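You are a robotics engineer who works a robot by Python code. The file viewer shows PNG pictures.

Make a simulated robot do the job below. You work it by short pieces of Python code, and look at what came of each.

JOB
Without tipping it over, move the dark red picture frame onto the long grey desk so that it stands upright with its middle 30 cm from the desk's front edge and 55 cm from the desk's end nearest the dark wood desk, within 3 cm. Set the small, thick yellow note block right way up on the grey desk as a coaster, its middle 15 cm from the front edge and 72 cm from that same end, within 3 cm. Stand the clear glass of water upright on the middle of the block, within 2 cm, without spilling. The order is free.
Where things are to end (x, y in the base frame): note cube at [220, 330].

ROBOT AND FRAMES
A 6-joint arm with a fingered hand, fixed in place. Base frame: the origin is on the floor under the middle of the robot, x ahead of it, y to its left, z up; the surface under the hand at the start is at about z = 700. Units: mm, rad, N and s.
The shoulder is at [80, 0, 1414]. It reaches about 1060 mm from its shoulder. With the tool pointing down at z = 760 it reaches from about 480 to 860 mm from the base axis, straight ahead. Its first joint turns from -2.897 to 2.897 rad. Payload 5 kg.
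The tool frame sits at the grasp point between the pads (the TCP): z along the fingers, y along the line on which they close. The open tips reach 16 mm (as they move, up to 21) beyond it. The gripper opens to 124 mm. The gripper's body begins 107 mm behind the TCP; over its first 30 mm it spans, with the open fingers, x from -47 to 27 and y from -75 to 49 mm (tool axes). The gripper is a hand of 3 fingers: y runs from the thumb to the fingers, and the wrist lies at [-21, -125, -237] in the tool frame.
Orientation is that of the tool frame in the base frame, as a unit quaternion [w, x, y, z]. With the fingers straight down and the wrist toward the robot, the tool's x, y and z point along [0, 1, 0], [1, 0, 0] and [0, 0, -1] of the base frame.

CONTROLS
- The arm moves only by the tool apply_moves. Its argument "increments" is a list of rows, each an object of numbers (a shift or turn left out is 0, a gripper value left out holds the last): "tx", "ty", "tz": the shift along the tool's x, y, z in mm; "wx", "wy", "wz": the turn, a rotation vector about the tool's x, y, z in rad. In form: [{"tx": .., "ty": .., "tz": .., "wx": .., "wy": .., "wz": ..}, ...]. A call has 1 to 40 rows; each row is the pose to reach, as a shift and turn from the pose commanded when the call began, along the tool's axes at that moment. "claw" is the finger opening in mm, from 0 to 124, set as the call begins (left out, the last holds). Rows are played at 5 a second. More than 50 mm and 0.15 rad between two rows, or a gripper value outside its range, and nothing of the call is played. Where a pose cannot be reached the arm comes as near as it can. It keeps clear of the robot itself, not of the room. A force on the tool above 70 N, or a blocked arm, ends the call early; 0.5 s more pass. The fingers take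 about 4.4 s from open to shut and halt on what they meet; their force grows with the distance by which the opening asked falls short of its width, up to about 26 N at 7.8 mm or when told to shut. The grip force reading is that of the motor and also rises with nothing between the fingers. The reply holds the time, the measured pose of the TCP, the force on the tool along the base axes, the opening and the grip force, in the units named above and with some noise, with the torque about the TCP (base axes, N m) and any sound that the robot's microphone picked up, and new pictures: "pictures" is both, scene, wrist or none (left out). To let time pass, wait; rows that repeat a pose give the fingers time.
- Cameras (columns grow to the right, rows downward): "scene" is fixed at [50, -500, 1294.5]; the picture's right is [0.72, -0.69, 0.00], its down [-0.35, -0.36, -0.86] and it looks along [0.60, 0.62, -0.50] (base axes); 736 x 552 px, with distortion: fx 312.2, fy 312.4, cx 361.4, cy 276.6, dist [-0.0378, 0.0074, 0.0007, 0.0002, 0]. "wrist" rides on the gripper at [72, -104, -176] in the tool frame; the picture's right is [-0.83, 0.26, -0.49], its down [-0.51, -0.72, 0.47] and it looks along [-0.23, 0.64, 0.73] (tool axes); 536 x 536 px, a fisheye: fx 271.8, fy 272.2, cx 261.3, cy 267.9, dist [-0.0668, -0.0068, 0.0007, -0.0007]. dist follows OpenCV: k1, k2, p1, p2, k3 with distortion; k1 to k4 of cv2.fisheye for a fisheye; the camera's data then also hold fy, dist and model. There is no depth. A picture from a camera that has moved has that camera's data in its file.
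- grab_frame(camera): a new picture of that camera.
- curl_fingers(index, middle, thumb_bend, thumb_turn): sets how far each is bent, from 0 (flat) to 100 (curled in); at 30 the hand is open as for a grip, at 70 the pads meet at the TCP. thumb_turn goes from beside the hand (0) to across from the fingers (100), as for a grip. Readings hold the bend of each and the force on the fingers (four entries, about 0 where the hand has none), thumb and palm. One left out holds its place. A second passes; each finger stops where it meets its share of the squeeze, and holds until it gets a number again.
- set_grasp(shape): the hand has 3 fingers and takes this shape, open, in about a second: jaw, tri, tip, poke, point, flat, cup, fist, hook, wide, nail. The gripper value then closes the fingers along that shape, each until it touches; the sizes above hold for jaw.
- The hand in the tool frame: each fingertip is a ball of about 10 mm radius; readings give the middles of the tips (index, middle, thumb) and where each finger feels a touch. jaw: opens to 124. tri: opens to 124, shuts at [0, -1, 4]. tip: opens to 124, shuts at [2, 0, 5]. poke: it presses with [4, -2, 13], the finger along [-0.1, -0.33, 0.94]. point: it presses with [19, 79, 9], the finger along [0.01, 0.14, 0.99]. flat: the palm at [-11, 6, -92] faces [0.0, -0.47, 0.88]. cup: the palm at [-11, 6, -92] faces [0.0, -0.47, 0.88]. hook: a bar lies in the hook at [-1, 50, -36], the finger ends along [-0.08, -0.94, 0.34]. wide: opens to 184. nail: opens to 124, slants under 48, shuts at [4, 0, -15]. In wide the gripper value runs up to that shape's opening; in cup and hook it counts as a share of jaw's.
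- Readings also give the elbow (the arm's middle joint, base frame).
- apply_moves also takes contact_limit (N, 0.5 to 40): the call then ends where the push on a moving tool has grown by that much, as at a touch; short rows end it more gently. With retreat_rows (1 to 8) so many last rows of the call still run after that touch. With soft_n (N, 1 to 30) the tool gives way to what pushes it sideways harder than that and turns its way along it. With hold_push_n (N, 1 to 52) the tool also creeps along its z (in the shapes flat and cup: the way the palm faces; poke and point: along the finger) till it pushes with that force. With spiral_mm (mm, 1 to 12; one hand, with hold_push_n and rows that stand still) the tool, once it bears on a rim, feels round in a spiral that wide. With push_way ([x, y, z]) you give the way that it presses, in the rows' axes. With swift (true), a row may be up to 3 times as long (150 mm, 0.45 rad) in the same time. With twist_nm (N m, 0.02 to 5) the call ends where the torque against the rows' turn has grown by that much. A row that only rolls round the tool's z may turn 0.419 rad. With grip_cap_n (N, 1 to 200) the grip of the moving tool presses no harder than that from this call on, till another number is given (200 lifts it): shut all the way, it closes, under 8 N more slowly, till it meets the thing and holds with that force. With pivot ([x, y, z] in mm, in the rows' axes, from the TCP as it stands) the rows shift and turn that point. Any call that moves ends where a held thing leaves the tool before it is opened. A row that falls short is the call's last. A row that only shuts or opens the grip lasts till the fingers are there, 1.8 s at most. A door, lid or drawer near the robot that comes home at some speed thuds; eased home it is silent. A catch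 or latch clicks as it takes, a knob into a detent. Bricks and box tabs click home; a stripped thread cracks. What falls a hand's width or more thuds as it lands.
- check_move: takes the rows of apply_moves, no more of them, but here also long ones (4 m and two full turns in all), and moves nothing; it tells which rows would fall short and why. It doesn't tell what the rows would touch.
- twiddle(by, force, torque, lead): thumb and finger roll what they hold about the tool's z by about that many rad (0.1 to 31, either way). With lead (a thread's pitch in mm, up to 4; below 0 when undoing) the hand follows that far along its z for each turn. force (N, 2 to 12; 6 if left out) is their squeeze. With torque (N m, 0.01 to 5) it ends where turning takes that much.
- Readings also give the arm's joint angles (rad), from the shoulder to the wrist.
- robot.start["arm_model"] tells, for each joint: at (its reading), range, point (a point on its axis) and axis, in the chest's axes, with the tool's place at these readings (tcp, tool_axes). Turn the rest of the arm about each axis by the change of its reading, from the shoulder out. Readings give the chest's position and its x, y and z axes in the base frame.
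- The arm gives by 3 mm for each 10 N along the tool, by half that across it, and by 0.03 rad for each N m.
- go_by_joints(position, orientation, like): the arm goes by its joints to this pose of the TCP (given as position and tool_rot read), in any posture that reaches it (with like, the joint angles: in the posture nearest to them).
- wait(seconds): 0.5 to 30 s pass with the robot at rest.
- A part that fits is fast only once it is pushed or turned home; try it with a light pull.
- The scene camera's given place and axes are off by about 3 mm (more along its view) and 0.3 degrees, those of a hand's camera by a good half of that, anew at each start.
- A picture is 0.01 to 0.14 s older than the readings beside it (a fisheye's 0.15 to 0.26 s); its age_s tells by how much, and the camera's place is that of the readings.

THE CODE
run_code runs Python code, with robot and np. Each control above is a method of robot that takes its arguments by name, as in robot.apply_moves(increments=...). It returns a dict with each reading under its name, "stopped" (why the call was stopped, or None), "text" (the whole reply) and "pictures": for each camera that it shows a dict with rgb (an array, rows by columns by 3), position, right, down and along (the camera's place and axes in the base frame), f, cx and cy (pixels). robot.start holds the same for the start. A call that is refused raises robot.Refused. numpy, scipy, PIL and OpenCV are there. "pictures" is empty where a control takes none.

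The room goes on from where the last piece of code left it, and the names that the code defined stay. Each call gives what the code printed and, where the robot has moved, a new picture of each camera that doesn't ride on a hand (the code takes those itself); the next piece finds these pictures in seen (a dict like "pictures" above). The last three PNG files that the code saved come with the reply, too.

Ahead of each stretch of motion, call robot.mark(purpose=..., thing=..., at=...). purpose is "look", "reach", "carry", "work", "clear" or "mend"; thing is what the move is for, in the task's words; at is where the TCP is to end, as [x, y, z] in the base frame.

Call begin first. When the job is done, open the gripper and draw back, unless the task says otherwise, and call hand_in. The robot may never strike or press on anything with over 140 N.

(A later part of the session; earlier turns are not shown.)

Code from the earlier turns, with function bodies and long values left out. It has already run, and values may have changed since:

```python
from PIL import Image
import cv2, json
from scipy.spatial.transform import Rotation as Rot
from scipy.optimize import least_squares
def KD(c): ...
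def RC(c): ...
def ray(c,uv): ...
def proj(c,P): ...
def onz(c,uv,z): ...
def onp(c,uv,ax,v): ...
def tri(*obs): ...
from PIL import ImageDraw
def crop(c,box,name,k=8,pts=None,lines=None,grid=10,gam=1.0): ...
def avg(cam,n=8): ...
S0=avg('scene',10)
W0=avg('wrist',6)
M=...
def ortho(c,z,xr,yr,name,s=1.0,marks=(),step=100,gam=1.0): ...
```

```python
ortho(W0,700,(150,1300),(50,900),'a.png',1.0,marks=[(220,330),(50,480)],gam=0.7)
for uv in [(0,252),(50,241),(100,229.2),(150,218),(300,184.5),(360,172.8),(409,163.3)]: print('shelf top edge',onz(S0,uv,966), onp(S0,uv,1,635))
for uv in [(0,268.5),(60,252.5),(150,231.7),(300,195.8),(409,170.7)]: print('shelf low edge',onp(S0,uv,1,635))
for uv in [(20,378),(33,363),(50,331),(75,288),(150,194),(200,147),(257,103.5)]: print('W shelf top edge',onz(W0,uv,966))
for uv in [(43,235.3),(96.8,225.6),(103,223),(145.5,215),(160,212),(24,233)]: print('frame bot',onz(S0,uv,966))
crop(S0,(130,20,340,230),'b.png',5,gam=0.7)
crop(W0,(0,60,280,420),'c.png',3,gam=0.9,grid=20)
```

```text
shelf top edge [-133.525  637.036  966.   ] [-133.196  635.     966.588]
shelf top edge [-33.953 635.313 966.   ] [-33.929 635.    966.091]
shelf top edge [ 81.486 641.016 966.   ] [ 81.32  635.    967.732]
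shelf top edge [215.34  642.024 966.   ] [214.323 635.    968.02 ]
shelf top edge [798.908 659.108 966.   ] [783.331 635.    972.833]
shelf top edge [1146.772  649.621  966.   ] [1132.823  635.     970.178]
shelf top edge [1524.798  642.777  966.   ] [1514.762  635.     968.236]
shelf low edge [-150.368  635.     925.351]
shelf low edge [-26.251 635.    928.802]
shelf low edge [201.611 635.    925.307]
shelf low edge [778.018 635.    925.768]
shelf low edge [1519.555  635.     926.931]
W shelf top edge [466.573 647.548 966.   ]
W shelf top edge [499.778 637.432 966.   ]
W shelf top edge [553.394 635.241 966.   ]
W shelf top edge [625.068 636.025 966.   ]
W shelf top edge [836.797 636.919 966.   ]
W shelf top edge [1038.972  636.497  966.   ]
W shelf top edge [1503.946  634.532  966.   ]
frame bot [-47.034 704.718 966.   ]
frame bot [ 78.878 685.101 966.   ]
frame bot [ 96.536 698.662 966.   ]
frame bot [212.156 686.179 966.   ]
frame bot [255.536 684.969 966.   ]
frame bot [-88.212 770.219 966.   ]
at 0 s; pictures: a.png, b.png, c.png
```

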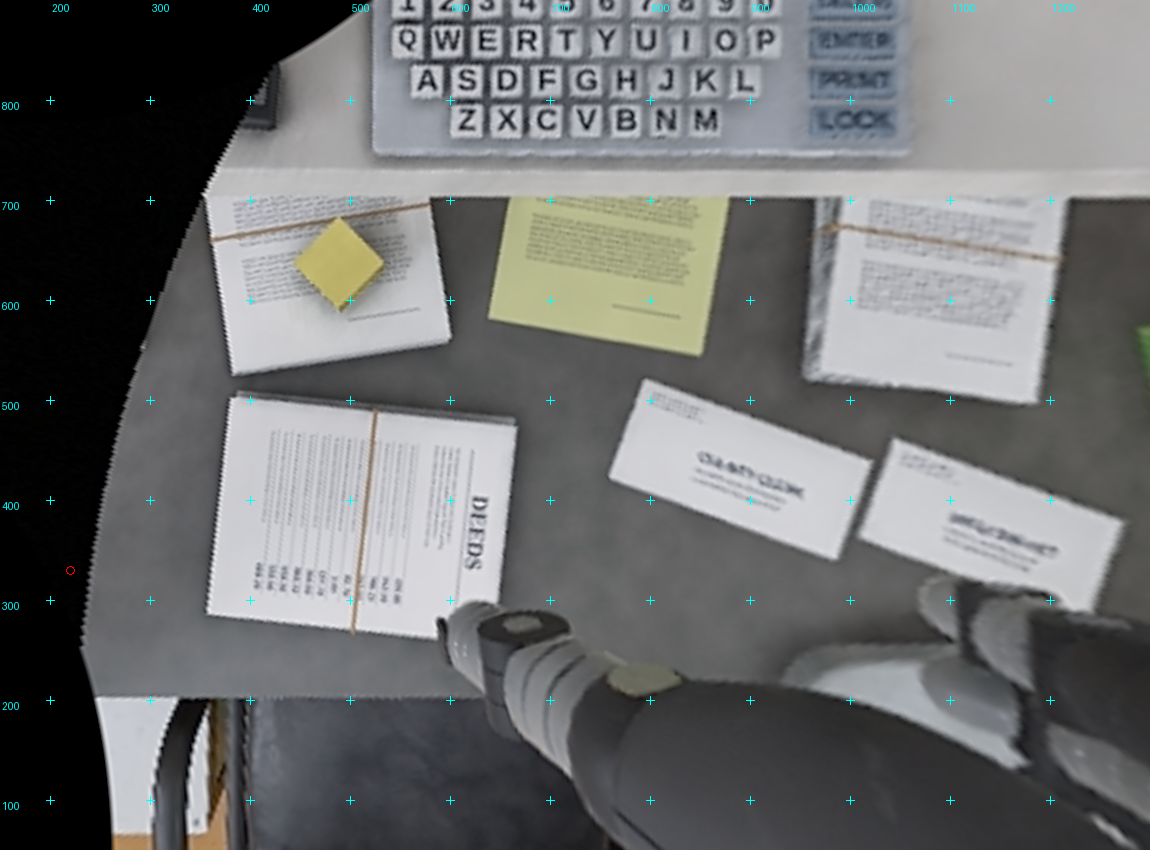

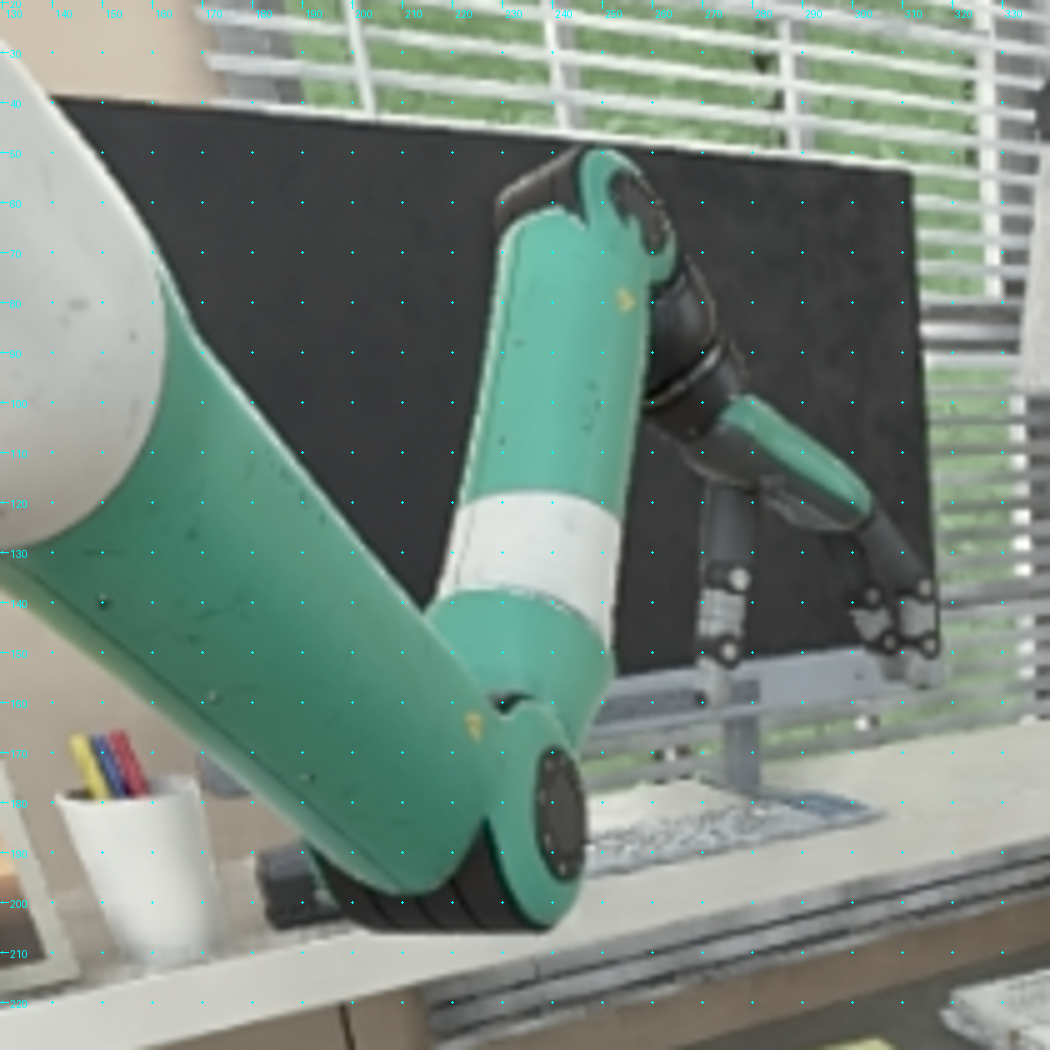

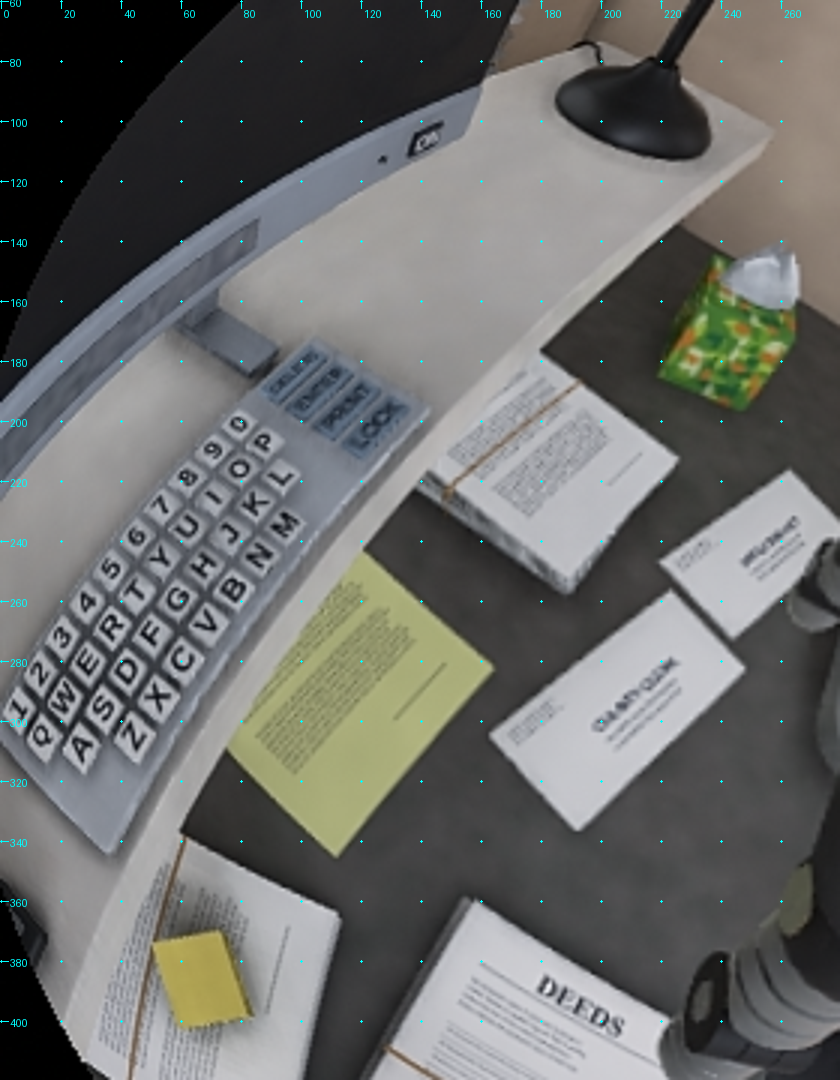

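```python
am=robot.start['arm_model']; Q0=np.array(am['at']); RNG=np.array(am['range']); CH=np.array([0,0,1413.6])
PT=np.array(am['point'])+CH; AX=np.array(am['axis']); TCP0=np.array(am['tcp'])+CH; RT0=np.array(am['tool_axes']).T
J=[0,1,3,4,5,6]
def fk(q,full=False):
    R=np.eye(3);t=np.zeros(3);pts={}
    for i in J:
        pts[i]=R@PT[i]+t
        Ri=Rot.from_rotvec(AX[i]/np.linalg.norm(AX[i])*(q[i]-Q0[i])).as_matrix()
        t=R@(PT[i]-Ri@PT[i])+t; R=R@Ri
    return (R@TCP0+t,R@RT0,pts) if full else (R@TCP0+t,R@RT0)
def ik(p,R,q0):
    def f(x):
        q=np.zeros(7);q[J]=x;pp,RR=fk(q)
        return np.r_[pp-p,300*Rot.from_matrix(RR@R.T).as_rotvec()]
    x0=np.clip(np.array(q0)[J],RNG[J,0]+1e-3,RNG[J,1]-1e-3)
    r=least_squares(f,x0,bounds=(RNG[J,0],RNG[J,1]),max_nfev=60);q=np.zeros(7);q[J]=r.x
    return q,np.linalg.norm(r.fun)
def ori(yaw,pitch=0,lean=0):
    # yaw: heading of tool y (deg); pitch>0 swings the fingers forward (toward tool y); lean>0 swings the fingers to tool +x
    a=np.radians(yaw); y=np.array([np.cos(a),np.sin(a),0]); z=np.array([0,0,-1.]); x=np.cross(y,z)
    return np.c_[x,y,z]@Rot.from_rotvec([-np.radians(pitch),0,0]).as_matrix()@Rot.from_rotvec([0,np.radians(lean),0]).as_matrix()
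def qR(q): return Rot.from_quat([q[1],q[2],q[3],q[0]]).as_matrix()
cmdP=TCP0.copy(); cmdR=ori(0)
def row(p,R):
    t=cmdR.T@(np.array(p,float)-cmdP); w=Rot.from_matrix(cmdR.T@R).as_rotvec()
    return dict(zip(['tx','ty','tz','wx','wy','wz'],map(float,np.r_[t,w])))
def show(name,p,R,q0=None):
    if q0 is None:
        q0=np.array([-np.arctan2(p[1],p[0]-80),0.6,0,0.8,0,-0.8,0])
    q,e=ik(np.array(p,float),R,q0);_,_,pts=fk(q,True)
    print(name,'q',q,'err %.1f'%e,'elb',pts[3].round(),'wr',pts[5].round(),'cam',(np.array(p)+R@[72,-104,-176]).round()); return q
print(TCP0)
for l in(0,10,20):
  for pi in (0,6): show(f'blk {l} {pi}',[495,626,735],ori(45,pi,l))
for y in(45,70,90,135,160,180):
  for l in(0,15): show(f'put {y} {l}',[220,340,722],ori(y,0,l))
for y in(45,90,135,160,180,200): show(f'glass {y}',[26,335,800],ori(y))
for y in(45,90,135,160,180): show(f'gput {y}',[220,340,838],ori(y))
for pi in(-12,0,15):
    show(f'frame {pi}',[20,725,1110],ori(81,pi)); show(f'fput {pi}',[50,500,845],ori(90,pi))
```

```text
[ 629.3  438.9 1132.7]
blk 0 0 q [-0.992  0.636  0.     0.679 -0.195 -0.69   0.316] err 0.0 elb [ 232.  233. 1104.] wr [422. 523. 972.] cam [371. 603. 911.]
blk 0 6 q [-1.     0.554  0.     0.783 -0.255 -0.614  0.368] err 0.0 elb [ 216.  212. 1082.] wr [405. 506. 958.] cam [358. 591. 899.]
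blk 10 0 q [-0.927  0.616  0.     0.695  0.087 -0.649  0.148] err 0.0 elb [ 243.  217. 1098.] wr [451. 494. 965.] cam [393. 581. 921.]
blk 10 6 q [-0.932  0.538  0.     0.79   0.071 -0.562  0.152] err 0.0 elb [ 227.  198. 1078.] wr [434. 477. 951.] cam [380. 568. 909.]
blk 20 0 q [-0.864  0.624  0.     0.639  0.404 -0.61  -0.059] err 0.0 elb [ 258.  209. 1100.] wr [478. 466. 951.] cam [416. 558. 925.]
blk 20 6 q [-0.867  0.549  0.     0.729  0.447 -0.527 -0.118] err 0.0 elb [ 242.  191. 1081.] wr [463. 451. 937.] cam [403. 544. 913.]
put 45 0 q [-1.296 -0.387  0.     1.916 -0.362 -0.978  0.628] err 0.0 elb [  47. -116. 1015.] wr [147. 237. 959.] cam [ 96. 317. 898.]
put 45 15 q [-1.055 -0.437  0.     1.91   0.055 -0.785  0.333] err 0.0 elb [  11. -122. 1021.] wr [190. 194. 946.] cam [129. 283. 911.]
put 70 0 q [-1.072 -0.389  0.     1.917  0.116 -0.891 -0.193] err 0.0 elb [  22. -106. 1015.] wr [197. 215. 959.] cam [117. 267. 898.]
put 70 15 q [-0.84  -0.345  0.     1.849  0.514 -1.01  -0.461] err 0.0 elb [  11.  -77. 1010.] wr [254. 195. 946.] cam [162. 250. 911.]
put 90 0 q [-0.927 -0.332  0.     1.877  0.431 -1.045 -0.767] err 0.0 elb [  21.  -78. 1009.] wr [241. 215. 959.] cam [148. 236. 898.]
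put 90 15 q [-0.77  -0.232  0.     1.76   0.649 -1.263 -0.831] err 0.0 elb [  39.  -40. 1001.] wr [302. 215. 946.] cam [196. 236. 911.]
put 135 0 q [-0.831 -0.112  0.     1.688  0.645 -1.547 -1.531] err 0.0 elb [ 75.  -5. 997.] wr [323. 267. 959.] cam [243. 216. 898.]
put 135 15 q [-0.825  0.039  0.     1.49   0.664 -1.722 -1.406] err 0.0 elb [ 118.   41. 1001.] wr [366. 310. 946.] cam [277. 249. 911.]
put 160 0 q [-0.876  0.014  0.     1.556  0.617 -1.775 -1.852] err 0.0 elb [109.  35. 999.] wr [345. 317. 959.] cam [293. 237. 898.]
put 160 15 q [-0.92   0.163  0.     1.338  0.573 -1.899 -1.708] err 0.0 elb [ 145.   85. 1011.] wr [365. 374. 946.] cam [310. 282. 911.]
put 180 0 q [-0.938  0.1    0.     1.455  0.543 -1.921 -2.109] err 0.0 elb [ 128.   65. 1005.] wr [345. 361. 959.] cam [324. 268. 898.]
put 180 15 q [-1.01   0.236  0.     1.241  0.456 -2.005 -1.962] err 0.0 elb [ 152.  115. 1020.] wr [345. 422. 946.] cam [324. 316. 911.]
glass 45 q [-2.073 -0.349  0.     2.101 -0.616 -1.549  1.237] err 0.0 elb [ 130.  -92. 1010.] wr [ -47.  232. 1037.] cam [-98. 312. 976.]
glass 90 q [-1.725 -0.482  0.     2.186 -0.105 -1.067  0.174] err 0.0 elb [ 104. -155. 1028.] wr [  47.  210. 1037.] cam [-46. 231. 976.]
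glass 135 q [-1.384 -0.344  0.     2.096  0.531 -1.38  -0.974] err 0.0 elb [  61. -101. 1010.] wr [ 129.  262. 1037.] cam [ 49. 211. 976.]
glass 160 q [-1.348 -0.21   0.     1.99   0.643 -1.662 -1.344] err 0.0 elb [  69.  -47. 1000.] wr [ 151.  312. 1037.] cam [ 99. 232. 976.]
glass 180 q [-1.375 -0.106  0.     1.893  0.664 -1.861 -1.595] err 0.0 elb [ 79.  -5. 997.] wr [ 151.  356. 1037.] cam [130. 263. 976.]
glass 200 q [-1.436 -0.024  0.     1.8    0.632 -2.007 -1.842] err 6.9 elb [ 84.  29. 998.] wr [ 133.  394. 1034.] cam [148. 303. 976.]
gput 45 q [-1.295 -0.385  0.     2.229 -0.312 -1.276  0.513] err 0.0 elb [  48. -115. 1014.] wr [ 147.  237. 1075.] cam [  96.  317. 1014.]
gput 90 q [-0.927 -0.325  0.     2.186  0.38  -1.336 -0.632] err 0.0 elb [  23.  -76. 1008.] wr [ 241.  215. 1075.] cam [ 148.  236. 1014.]
gput 135 q [-0.831 -0.096  0.     1.988  0.665 -1.798 -1.338] err 0.0 elb [ 80.  -0. 997.] wr [ 323.  267. 1075.] cam [ 243.  216. 1014.]
gput 160 q [-0.879  0.02   0.     1.857  0.679 -2.007 -1.654] err 5.1 elb [ 110.   37. 1000.] wr [ 342.  316. 1073.] cam [ 293.  237. 1014.]
gput 180 q [-0.965  0.039  0.     1.776  0.609 -2.007 -1.925] err 50.4 elb [ 112.   46. 1001.] wr [ 321.  347. 1051.] cam [ 324.  268. 1014.]
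frame -12 q [-1.648  0.853  0.     1.387 -0.101 -1.813  0.188] err 0.0 elb [  54.  338. 1171.] wr [  30.  650. 1368.] cam [ -61.  672. 1304.]
fput -12 q [-1.591  0.076  0.     1.876 -0.008 -1.516  0.019] err 0.0 elb [  79.   71. 1003.] wr [  71.  427. 1103.] cam [ -22.  435. 1039.]
frame 0 q [-1.668  0.72   0.     1.593 -0.153 -1.682  0.188] err 0.0 elb [  51.  302. 1128.] wr [  22.  598. 1347.] cam [ -67.  634. 1286.]
fput 0 q [-1.594 -0.059  0.     1.969 -0.014 -1.265  0.023] err 0.0 elb [ 80.  15. 997.] wr [  71.  375. 1082.] cam [ -22.  396. 1021.]
frame 15 q [-1.694  0.555  0.     1.777 -0.222 -1.447  0.204] err 0.0 elb [  49.  250. 1082.] wr [  13.  542. 1307.] cam [ -74.  592. 1253.]
fput 15 q [-1.598 -0.214  0.     2.006 -0.027 -0.885  0.034] err 0.0 elb [  81.  -50. 1000.] wr [  71.  318. 1042.] cam [-22. 354. 988.]
at 0 s; pictures: none, as the robot has not moved
```

```python
def chk(wps):
    r=robot.check_move(increments=[row(p,R) for p,R in wps]); return r
base=[([520,480,1000],ori(35,5,10)),([480,570,820],ori(45,5,12)),([495,626,735],ori(45,0,12)),([470,570,790],ori(45,0,12))]
r=chk(base); print(r)
for y in (45,70,90,110,135,160):
    r=chk(base+[([220,340,790],ori(y,0,12)),([220,340,722],ori(y,0,12))]); print('put',y,r['text'])
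for y in (90,110,135,160,180):
    r=chk([([220,400,900],ori(110)),([26,335,880],ori(y)),([26,335,795],ori(y))]); print('glass',y,r['text'])
for y in (70,90,110,135,150):
    r=chk([([300,450,900],ori(90)),([220,340,835],ori(y)),([220,340,910],ori(y))]); print('gput',y,r['text'])
for pi in (-12,0,10):
    r=chk([([20,600,1200],ori(81,pi+10)),([20,725,1180],ori(81,pi)),([20,725,1110],ori(81,pi)),([20,725,1130],ori(81,pi)),([40,520,1130],ori(81,pi)),([50,510,845],ori(85,pi))]); print('frame',pi,r['text'])
```

```text
{'stopped': None, 'text': 'every row is in reach\nfingertips at the last pose, as now bent (base frame): [[513.0, 627.0, 788.0], [531.0, 611.0, 782.0], [419.0, 519.0, 788.0]]', 'every row is in reach': '', 'fingertips at the last pose, as now bent (base frame)': [[513.0, 627.0, 788.0], [531.0, 611.0, 782.0], [419.0, 519.0, 788.0]], 'pictures': {}}
put 45 every row is in reach
fingertips at the last pose, as now bent (base frame): [[263.0, 397.0, 720.0], [281.0, 381.0, 714.0], [169.0, 289.0, 720.0]]
put 70 every row is in reach
fingertips at the last pose, as now bent (base frame): [[235.0, 410.0, 720.0], [258.0, 403.0, 714.0], [195.0, 273.0, 720.0]]
put 90 every row is in reach
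fingertips at the last pose, as now bent (base frame): [[210.0, 411.0, 720.0], [235.0, 412.0, 714.0], [220.0, 268.0, 720.0]]
put 110 every row is in reach
fingertips at the last pose, as now bent (base frame): [[187.0, 403.0, 720.0], [209.0, 413.0, 714.0], [244.0, 272.0, 720.0]]
put 135 every row is in reach
fingertips at the last pose, as now bent (base frame): [[163.0, 383.0, 720.0], [179.0, 401.0, 714.0], [271.0, 289.0, 720.0]]
put 160 would fall short: row 5 (row 5: joint 5 at its end (1 is at the shoulder); short by 6.0 mm and 0.035 rad; another posture of the arm reaches the last pose)
fingertips at the last pose, as now bent (base frame): [[150.0, 355.0, 720.0], [157.0, 378.0, 714.0], [288.0, 315.0, 720.0]]
glass 90 every row is in reach
fingertips at the last pose, as now bent (base frame): [[17.0, 406.0, 791.0], [42.0, 407.0, 790.0], [26.0, 263.0, 793.0]]
glass 110 every row is in reach
fingertips at the last pose, as now bent (base frame): [[-7.0, 399.0, 791.0], [16.0, 408.0, 790.0], [51.0, 267.0, 793.0]]
glass 135 every row is in reach
fingertips at the last pose, as now bent (base frame): [[-31.0, 379.0, 791.0], [-14.0, 397.0, 790.0], [77.0, 284.0, 793.0]]
glass 160 every row is in reach
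fingertips at the last pose, as now bent (base frame): [[-44.0, 351.0, 791.0], [-36.0, 375.0, 790.0], [94.0, 310.0, 793.0]]
glass 180 would fall short: row 2 (row 2: joint 5 at its end (1 is at the shoulder); short by 9.0 mm and 0.07 rad; another posture of the arm reaches the last pose)
fingertips at the last pose, as now bent (base frame): [[-45.0, 326.0, 791.0], [-46.0, 351.0, 790.0], [98.0, 335.0, 793.0]]
gput 70 every row is in reach
fingertips at the last pose, as now bent (base frame): [[236.0, 410.0, 906.0], [260.0, 402.0, 905.0], [195.0, 272.0, 908.0]]
gput 90 every row is in reach
fingertips at the last pose, as now bent (base frame): [[211.0, 411.0, 906.0], [236.0, 412.0, 905.0], [220.0, 268.0, 908.0]]
gput 110 every row is in reach
fingertips at the last pose, as now bent (base frame): [[187.0, 404.0, 906.0], [210.0, 413.0, 905.0], [245.0, 272.0, 908.0]]
gput 135 every row is in reach
fingertips at the last pose, as now bent (base frame): [[163.0, 384.0, 906.0], [180.0, 402.0, 905.0], [271.0, 289.0, 908.0]]
gput 150 would fall short: row 3 (row 3: joint 5 at its end (1 is at the shoulder); short by 36.0 mm and 0.0 rad; no clear posture reaches the last pose from here; it does with the tool turned by [0.244, 0.07, 0.0] rad about the base axes)
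fingertips at the last pose, as now bent (base frame): [[154.0, 368.0, 906.0], [166.0, 390.0, 905.0], [282.0, 304.0, 908.0]]
frame -12 would fall short: row 1, 2, 5, 6 (row 1: joint 5 at its end (1 is at the shoulder); short by 449.0 mm and 0.995 rad; another posture of the arm reaches the last pose)
fingertips at the last pose, as now bent (base frame): [[47.0, 579.0, 826.0], [72.0, 578.0, 825.0], [44.0, 439.0, 858.0]]
frame 0 would fall short: row 5 (row 5: joint 5 at its end (1 is at the shoulder); short by 35.0 mm and 0.0 rad; another posture of the arm reaches the last pose)
fingertips at the last pose, as now bent (base frame): [[47.0, 582.0, 841.0], [72.0, 580.0, 840.0], [44.0, 438.0, 843.0]]
frame 10 every row is in reach
fingertips at the last pose, as now bent (base frame): [[47.0, 581.0, 853.0], [72.0, 580.0, 852.0], [44.0, 440.0, 830.0]]
at 0 s; pictures: scene
```

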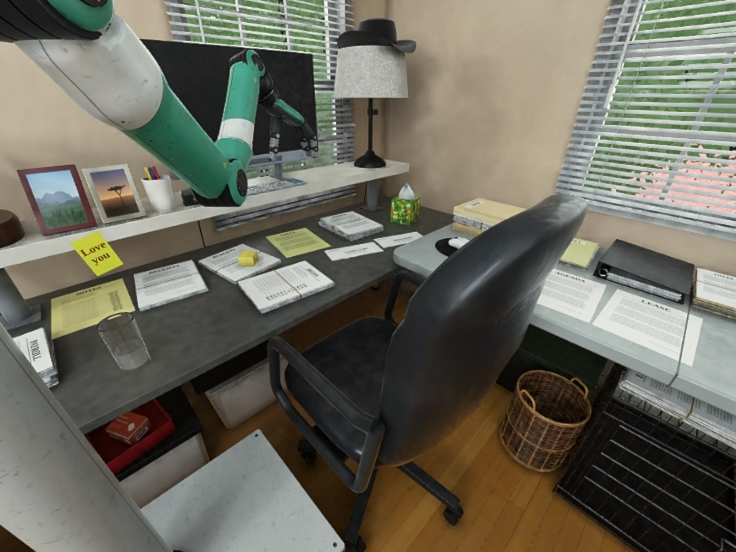

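```python
from scipy.interpolate import PchipInterpolator, CubicSpline
cmdA=np.array([0.,0,0])
def path(wps,v=200,w=0.6,ramp=0.6,p0=None,a0=None):
    # wps: [(pos,(yaw,pitch,lean))]; smooth curve, eased speed; rows at 5 Hz
    X=np.array([np.r_[cmdP if p0 is None else p0,cmdA if a0 is None else a0]]+[np.r_[p,a] for p,a in wps],float)
    d=np.maximum(np.linalg.norm(np.diff(X[:,:3],axis=0),axis=1)/v,np.radians(np.linalg.norm(np.diff(X[:,3:],axis=0),axis=1))/w)+1e-6
    s=np.r_[0,np.cumsum(d)]; f=PchipInterpolator(s,X)
    u=np.linspace(0,s[-1],600); Y=f(u)
    dd=np.maximum(np.linalg.norm(np.diff(Y[:,:3],axis=0),axis=1)/v,np.radians(np.linalg.norm(np.diff(Y[:,3:],axis=0),axis=1))/w)+1e-12
    L=np.r_[0,np.cumsum(dd)]; n=max(2,int(np.ceil((L[-1]+ramp)*5))); T=n/5
    t=np.linspace(0,T,n*20+1); r=min(ramp,T/2); sp=np.sin(np.pi/2*np.clip(np.minimum(t,T-t)/r,0,1))**2
    c=np.r_[0,np.cumsum((sp[1:]+sp[:-1])/2)]; c=c/c[-1]*L[-1]
    return f(np.interp(c[20::20],L,u))
def rows_of(Y): return [row(y[:3],ori(*y[3:])) for y in Y]
def brief(r):
    print({k:r[k] for k in('stopped','time','position','wrist_force','torque','finger_gap','gripper_force','finger forces','fingertips','joint angles') if k in r})
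    ex=[k for k in r if k not in('stopped','time','position','wrist_force','torque','finger_gap','gripper_force','finger forces','fingertips','joint angles','text','pictures','tool_rot','shape','bend','elbow','chest position','chest axes')]
    print({k:r[k] for k in ex}); print('cmd',cmdP,cmdA,'rot err deg',np.degrees(Rot.from_matrix(qR(r['tool_rot'])@cmdR.T).as_rotvec()))
def play(Y,**kw):
    global cmdP,cmdR,cmdA,last
    r=robot.apply_moves(increments=rows_of(Y),**kw); last=r
    if r['stopped']: print('STOPPED',r['text']); cmdP=np.array(r['position'],float)
    else: cmdP=Y[-1,:3].copy()
    cmdA=Y[-1,3:].copy(); cmdR=ori(*cmdA); brief(r); return r
def hold(n): return np.array([np.r_[cmdP,cmdA]]*n)
def seg(a,b,r,n=5): return [np.r_[np.array(a)+(np.array(b)-np.array(a))*t,r] for t in np.linspace(0,1,n)]
HAND=np.array(seg([9,71,4],[15,78,-35],12)+seg([-16,72,4],[-22,78,-35],12)+seg([15,78,-35],[15,55,-85],15)+seg([-22,78,-35],[-22,55,-85],15)
 +seg([0,-72,2],[0,-65,-110],14)+seg([8,45,-92],[-5,-40,-140],26)+seg([-15,45,-92],[-21,-40,-140],26)+seg([-21,-55,-145],[-21,-125,-237],42)+seg([-21,-85,-185],[72,-104,-176],24))
def boxd(P,lo,hi): 
    return np.linalg.norm(np.maximum(0,np.maximum(np.array(lo)-P,P-np.array(hi))),axis=1)
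OB={'shelf':([-400,635,926],[1515,900,966]),'monitor':([230,740,1030],[1050,820,1480]),'glass':([-12,297,700],[64,375,835]),'chair':([330,-400,500],[900,-120,1150]),'love':([15,600,850],[110,640,966]),'frame2':([95,680,966],[220,790,1130]),'cup':([230,680,966],[320,780,1130])}
def clear(Y,q,obs=None):
    res={k:1e9 for k in (obs or OB)};marg=1e9;emax=0
    for y in Y:
        R=ori(*y[3:]); q,e=ik(y[:3],R,q); pts=fk(q,True)[2]; emax=max(e,emax)
        marg=min(marg,np.min(np.minimum(q[J]-RNG[J,0],RNG[J,1]-q[J])))
        Sp=np.vstack([np.c_[HAND[:,:3]@R.T+y[:3],HAND[:,3]],seg(pts[3],pts[5],50,10),seg(pts[1],pts[3],60,10)])
        for k in res: res[k]=min(res[k],np.min(boxd(Sp[:,:3],*OB[k])-Sp[:,3]))
    print(len(Y),'rows; clearance',{k:round(v) for k,v in res.items()},'joint margin %.2f ikerr %.1f'%(marg,emax)); return q
def circles(c,Sp):
    out=[]
    for s in Sp:
        d=s[:3]-c['position'];d/=np.linalg.norm(d);a=np.cross(d,[0,0,1.]);a/=np.linalg.norm(a);b=np.cross(d,a)
        t=np.linspace(0,2*np.pi,25); out.append(proj(c,s[:3]+s[3]*(np.outer(np.cos(t),a)+np.outer(np.sin(t),b))))
    return out
crop(S0,(210,40,330,170),'a.png',7,lines=circles(S0,np.c_[HAND[:,:3]@cmdR.T+cmdP,HAND[:,3]]),gam=0.6)
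Y=path([([565,480,930],(32,0,8)),([520,590,800],(45.5,0,10))])
q=clear(Y,Q0); print(robot.check_move(increments=rows_of(Y))['text'])
Y2=path([([493,628,742],(45.5,0,10))],v=80,p0=Y[-1,:3],a0=Y[-1,3:]); clear(Y2,q)
for uv in [(59.5,402.8),(81.6,398.2),(72.3,369.3),(50.3,373.7)]: print(onz(W0,uv,751))
```

```text
13 rows; clearance {'shelf': 12, 'monitor': 159, 'glass': 248, 'chair': 199, 'love': 290, 'frame2': 216, 'cup': 144} joint margin 0.17 ikerr 0.0
every row is in reach
fingertips at the last pose, as now bent (base frame): [[563.0, 647.0, 797.0], [581.0, 631.0, 792.0], [469.0, 539.0, 798.0]]
8 rows; clearance {'shelf': 13, 'monitor': 160, 'glass': 255, 'chair': 223, 'love': 258, 'frame2': 177, 'cup': 103} joint margin 0.70 ikerr 0.0
[448.721 626.454 751.   ]
[489.852 586.771 751.   ]
[532.935 628.869 751.   ]
[492.012 669.147 751.   ]
at 0 s; pictures: scene, a.png
```

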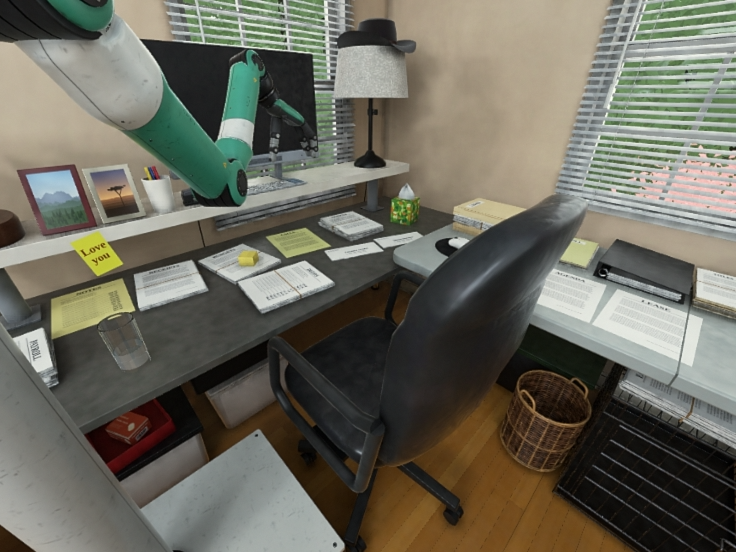

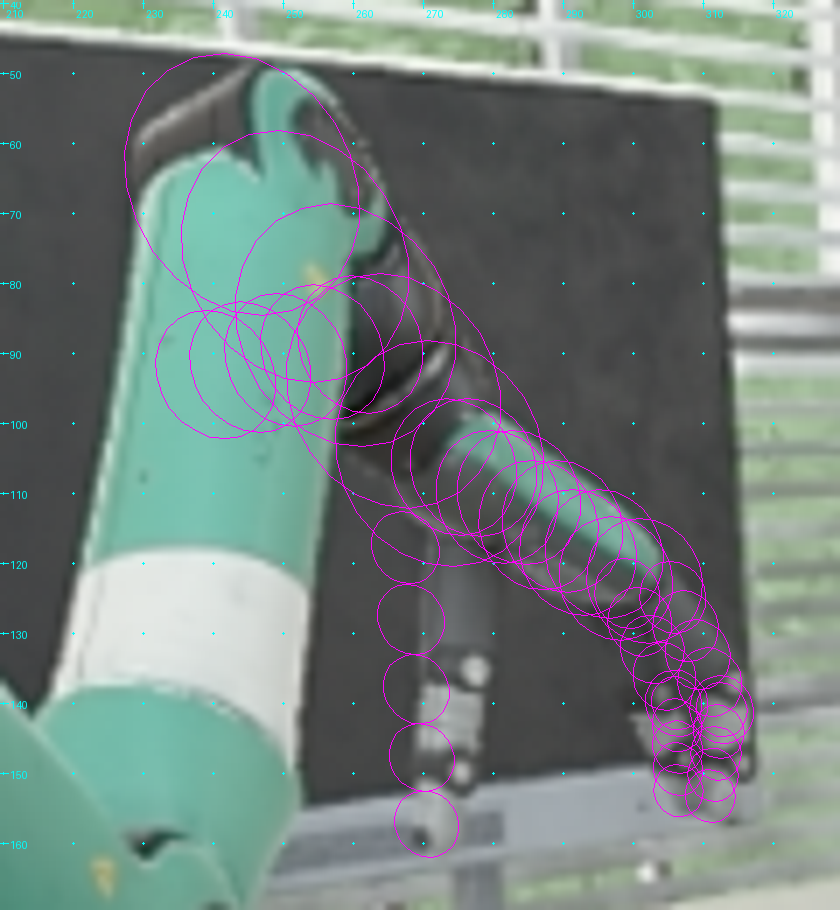

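```python
Y=path([([565,475,930],(32,0,9)),([520,575,790],(44.5,0,12))])
q=clear(Y,Q0)
Y2=path([([492,627,742],(44.5,0,12))],v=80,p0=Y[-1,:3],a0=Y[-1,3:]); clear(Y2,q)
robot.mark(purpose='reach',thing='yellow note block',at=[492,627,742])
r=play(Y,claw=105)
W1=avg('wrist',4); S1=avg('scene',4)
Image.fromarray(W1['rgb'].astype(np.uint8)).resize((1072,1072),Image.LANCZOS).save('w.png')
B=np.array([onz(W0,uv,751) for uv in [(59.5,402.8),(81.6,398.2),(72.3,369.3),(50.3,373.7)]])
uv=proj(W1,B);print(uv); c=uv.mean(0).astype(int)
crop(W1,(c[0]-70,c[1]-70,c[0]+70,c[1]+70),'a.png',7,pts=uv)
```

```text
13 rows; clearance {'shelf': 31, 'monitor': 179, 'glass': 248, 'chair': 196, 'love': 297, 'frame2': 230, 'cup': 161} joint margin 0.17 ikerr 0.0
8 rows; clearance {'shelf': 32, 'monitor': 167, 'glass': 252, 'chair': 216, 'love': 261, 'frame2': 181, 'cup': 107} joint margin 0.71 ikerr 0.0
{'stopped': None, 'time': 3.0, 'position': [520.8, 575.0, 790.0], 'wrist_force': [0.6, 1.3, -0.6], 'torque': [0.01, -0.02, 0.0], 'finger_gap': 106.0, 'gripper_force': 0.0, 'finger forces': [0.0, 0.0, 0.0, 0.1, 0.0, 0.1], 'fingertips': [[9.2, 61.0, 5.4], [-16.0, 61.5, 5.1], [0.3, -63.3, 4.2]], 'joint angles': [-0.829, 0.478, 0.0, 1.079, 0.171, -0.902, 0.065]}
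{"joints allow a turn about the tool's z of": [1.396, -0.873]}
cmd [520. 575. 790.] [44.5  0.  12. ] rot err deg [-0.066 -0.02  -0.047]
[[155.276 316.032]
 [213.344 341.011]
 [234.547 289.234]
 [182.438 267.044]]
at 3 s; pictures: scene, w.png, a.png
```

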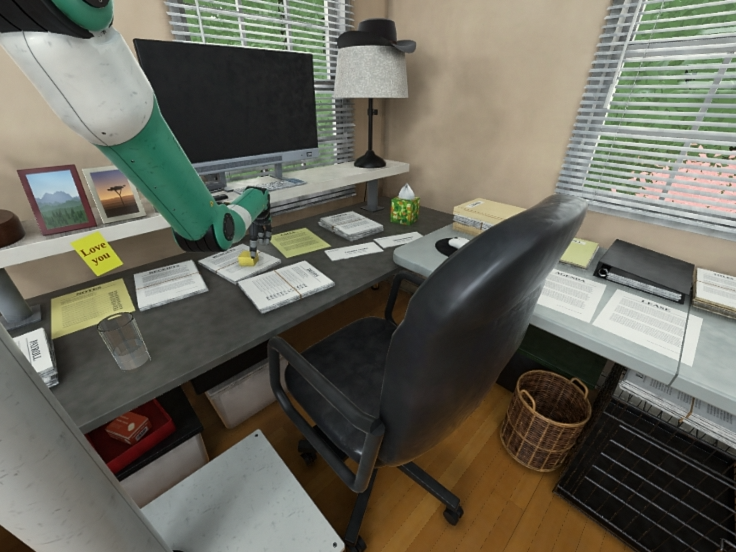

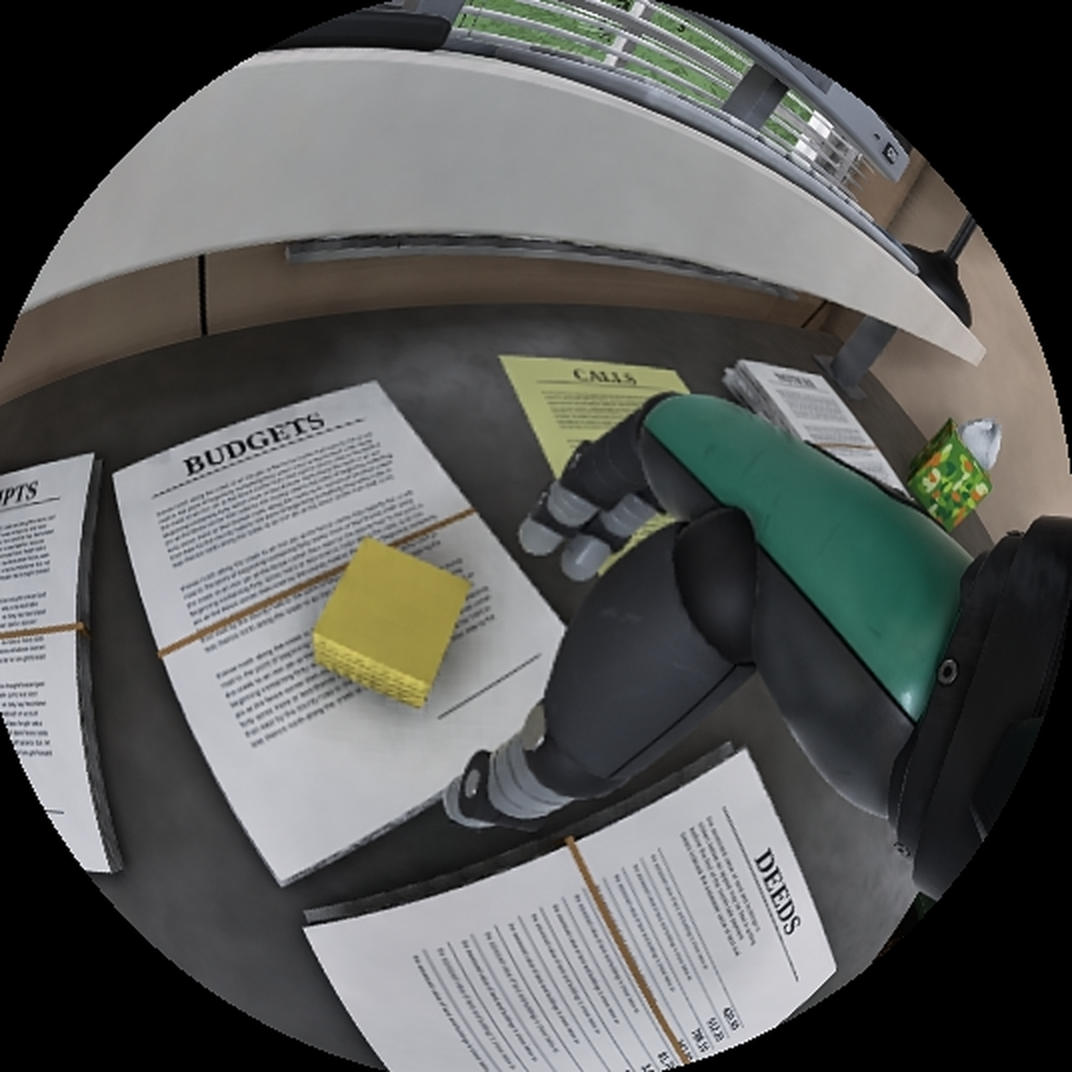

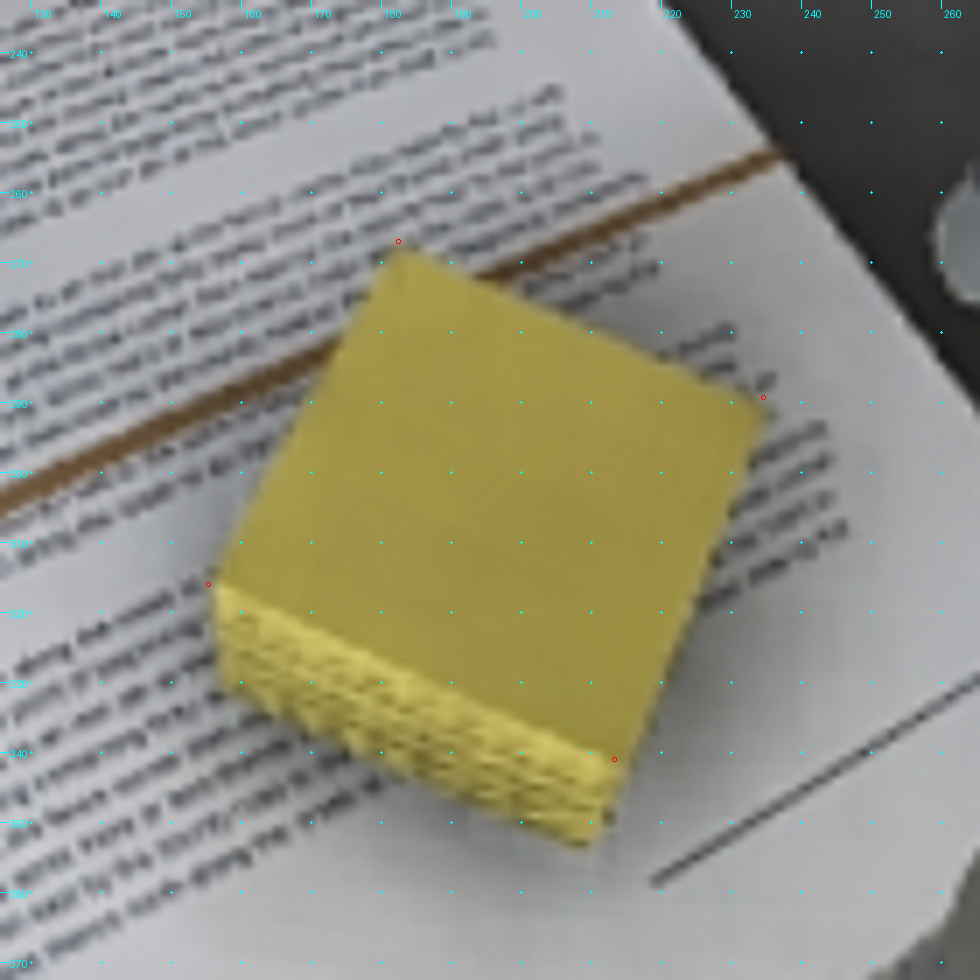

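```python
w1=[(156.2,315.8),(215.2,341.7),(235.6,290.6),(182.5,267.5)]
for k,u in zip(['blk_a','blk_b','blk_c','blk_d'],w1): print(k,*tri((W0,M[k][1]),(W1,u)),tri((W0,M[k][1]),(W1,u),(S0,M[k][0]))[0])
Pa=onz(W1,w1[0],751);Pb=onz(W1,w1[1],751)
for P,u in((Pa,(156.6,331)),(Pb,(209.7,354.5))):
    zs=np.arange(690,750,.5); e=[np.linalg.norm(proj(W1,[P[0],P[1],z])[0]-u) for z in zs]; print('bottom',zs[np.argmin(e)],min(e))
print('band',tri((W0,(42.5,424)),(W1,(80,327.5))),tri((W0,(61.3,338)),(W1,(237,254.3))))
print('bud1',tri((W0,M['bud1'][1]),(W1,(140,441))))
for u in [(150,119),(250,118),(350,132)]: print(onp(W1,u,1,635))
for u in [(150,25),(250,33),(350,70)]: print(onp(W1,u,1,635))
print(np.mean([onz(W1,u,751) for u in w1],0),[onz(W1,u,751) for u in w1])
```

```text
blk_a [449.201 625.817 752.936] [0.12385765040627227, 0.3441557642895832] [451.452 624.868 752.592]
blk_b [490.248 585.735 753.269] [0.3581813039358911, 0.8689095152932446] [493.318 585.35  749.676]
blk_c [533.31  628.231 750.305] [0.3739543620521409, 0.8516134767769994] [536.061 627.579 749.655]
blk_d [492.062 669.274 750.136] [0.05852673593626323, 0.14642446100343287] [494.227 667.618 751.844]
bottom 713.5 0.8767971868189974
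bottom 711.5 0.6750109733853941
band (array([363.003, 657.278, 708.45 ]), [0.33502577951096035, 0.8682329202014897]) (array([579.138, 693.672, 710.036]), [0.11237575723836589, 0.22649380092771515])
bud1 (array([387.272, 525.599, 723.454]), [0.14813623460059586, 0.30149128124854696])
[445.329 635.    928.104]
[495.75  635.    927.481]
[576.681 635.    927.42 ]
[436.587 635.    974.494]
[479.383 635.    974.21 ]
[546.567 635.    971.939]
[491.481 626.924 751.   ] [array([449.628, 626.411, 751.   ]), array([491.146, 585.577, 751.   ]), array([533.262, 627.105, 751.   ]), array([491.886, 668.604, 751.   ])]
at 3 s; pictures: none, as the robot has not moved
```

```python
Y=path([([500,615,765],(44.7,0,12)),([491.5,627,739],(44.7,0,12))],v=90)
clear(Y,np.array(last['joint angles']))
# finger vs block clearance
for y in Y:
    R=ori(*y[3:]); T=np.array(last['fingertips'])@R.T+y[:3]; L=(T-[491.5,627,731])@Rot.from_euler('z',44.7,degrees=True).as_matrix()
    print(y[:3].round(),(boxd(L,[-30,-30,-20],[30,30,20])-10).round())
```

```text
8 rows; clearance {'shelf': 28, 'monitor': 166, 'glass': 252, 'chair': 217, 'love': 261, 'frame2': 181, 'cup': 108} joint margin 0.69 ikerr 0.0
[519. 576. 790.] [32. 43. 55.]
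[516. 583. 787.] [29. 37. 49.]
[510. 596. 781.] [25. 28. 40.]
[504. 608. 772.] [22. 21. 32.]
[498. 618. 761.] [20. 20. 25.]
[494. 624. 748.] [21. 21. 24.]
[492. 627. 740.] [21. 21. 23.]
[492. 627. 739.] [21. 22. 23.]
at 3 s; pictures: none, as the robot has not moved
```

```python
r=play(Y,claw=90)
if not r['stopped']:
    r=play(hold(2),claw=45,grip_cap_n=14)
W2=avg('wrist',3)
Image.fromarray(W2['rgb'].astype(np.uint8)).resize((1072,1072),Image.LANCZOS).save('w.png')
```

```text
{'stopped': None, 'time': 5.1, 'position': [492.1, 626.5, 738.4], 'wrist_force': [-1.2, 0.1, -0.4], 'torque': [-0.01, 0.01, 0.0], 'finger_gap': 87.9, 'gripper_force': 0.1, 'finger forces': [0.1, 0.0, 0.0, 0.1, 0.0, 0.1], 'fingertips': [[9.1, 53.8, 4.7], [-14.6, 53.9, 5.8], [-0.8, -56.3, 2.9]], 'joint angles': [-0.92, 0.599, 0.0, 0.73, 0.134, -0.658, 0.131]}
{"joints allow a turn about the tool's z of": [0.873, -0.524]}
cmd [491.5 627.  739. ] [44.7  0.  12. ] rot err deg [ 0.162 -0.128 -0.014]
{'stopped': None, 'time': 6.8, 'position': [491.8, 626.3, 738.4], 'wrist_force': [0.3, 0.6, -0.3], 'torque': [-0.04, -0.01, 0.02], 'finger_gap': 45.6, 'gripper_force': 0.1, 'finger forces': [0.1, 0.1, 0.0, 0.0, 0.0, 0.0], 'fingertips': [[7.5, 32.3, 6.0], [-14.7, 32.0, 5.2], [0.6, -33.7, 2.9]], 'joint angles': [-0.92, 0.6, 0.0, 0.726, 0.134, -0.663, 0.131]}
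{'mean force': [0.02, 0.24, -0.1], "joints allow a turn about the tool's z of": [0.873, -0.524]}
cmd [491.5 627.  739. ] [44.7  0.  12. ] rot err deg [-0.004  0.065  0.012]
at 7 s; pictures: scene, w.png
```

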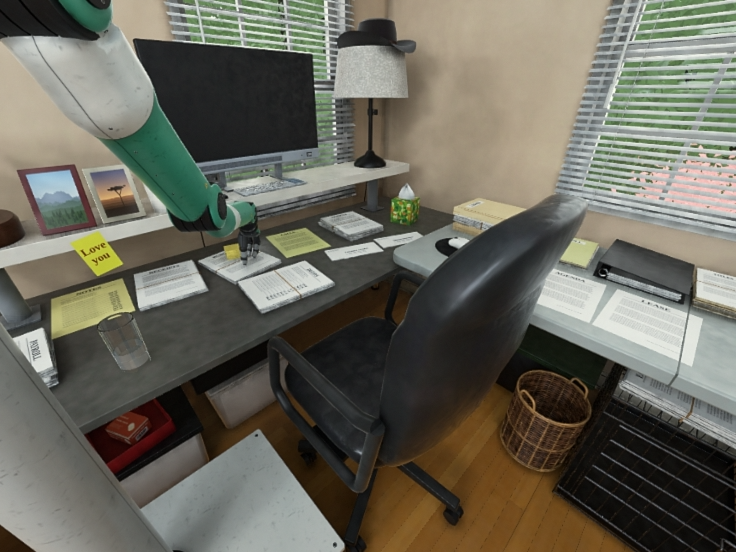

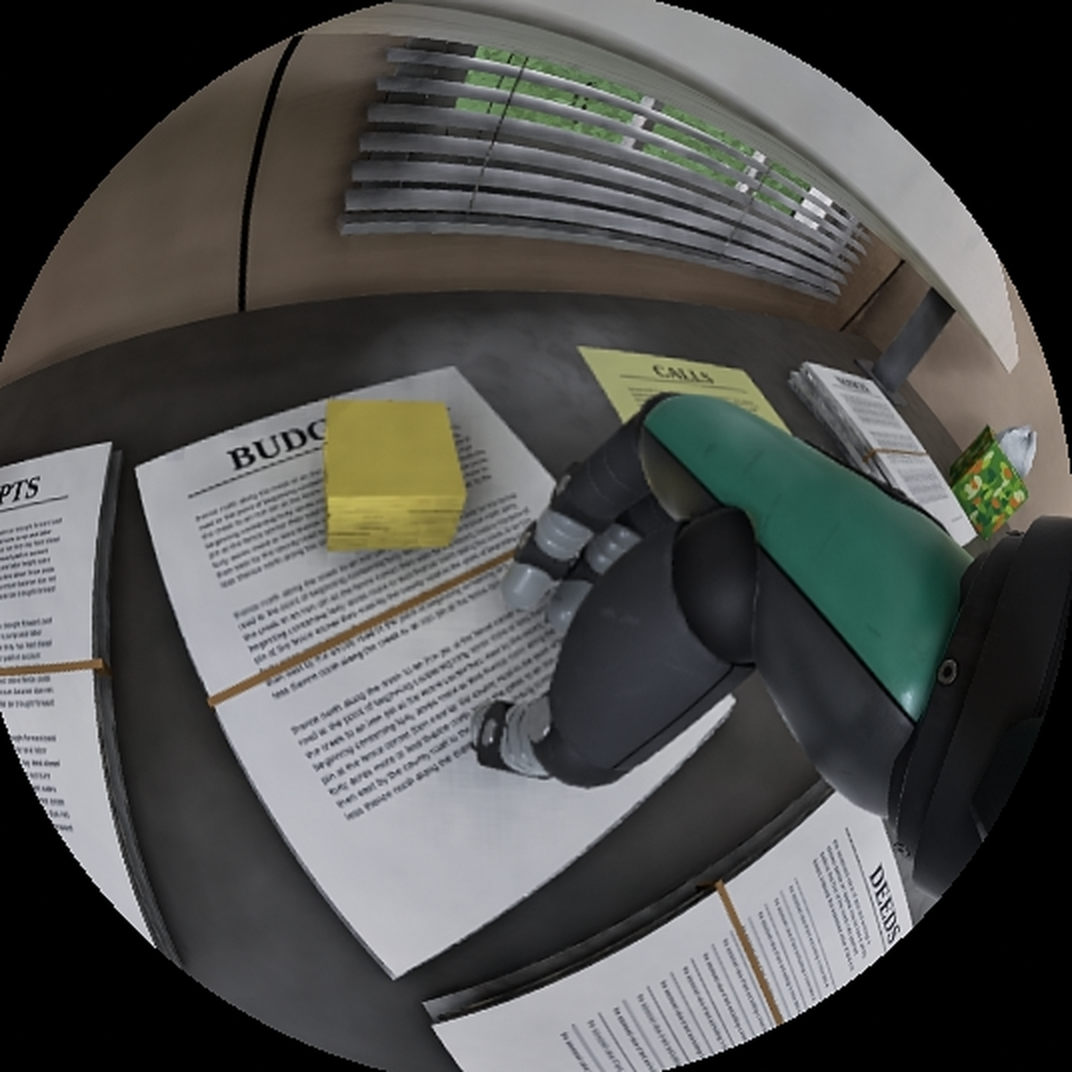

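```python
print(last['text'])
W2=avg('wrist',10); S2=avg('scene',8)
crop(W2,(140,180,260,300),'a.png',8)
crop(S2,(190,190,300,300),'b.png',9,gam=0.7)
BB=np.array([onz(W1,u,751) for u in w1]); BL=BB.copy(); BL[:,2]=712
L=[proj(W2,np.vstack([BB,BB[:1]])),proj(W2,np.vstack([BL,BL[:1]]))]
T=np.array(last['fingertips'])@qR(last['tool_rot']).T+last['position']
crop(W2,(180,220,360,420),'c.png',5,lines=L+circles(W2,np.c_[T,[10]*3]),gam=0.7)
```

```text
time: 6.8
position: [491.8, 626.3, 738.4]
tool_rot: [-0.097, 0.383, 0.918, 0.04]
wrist_force: [0.3, 0.6, -0.3]
mean force: [0.02, 0.24, -0.1]
torque: [-0.04, -0.01, 0.02]
finger_gap: 45.6
gripper_force: 0.1
shape: jaw
bend: [56.0, 56.0, 55.0, 100.0]
finger forces: [0.1, 0.1, 0.0, 0.0, 0.0, 0.0]
fingertips: [[7.5, 32.3, 6.0], [-14.7, 32.0, 5.2], [0.6, -33.7, 2.9]]
joint angles: [-0.92, 0.6, 0.0, 0.726, 0.134, -0.663, 0.131]
elbow: [244.9, 211.6, 1095.1]
joints allow a turn about the tool's z of: [0.873, -0.524]
chest position: [-1.0, 0.6, 1412.8]
chest axes: [[1.0, 0.0, 0.0], [0.0, 1.0, -0.0001], [0.0, 0.0001, 1.0]]
at 7 s; pictures: a.png, b.png, c.png
```

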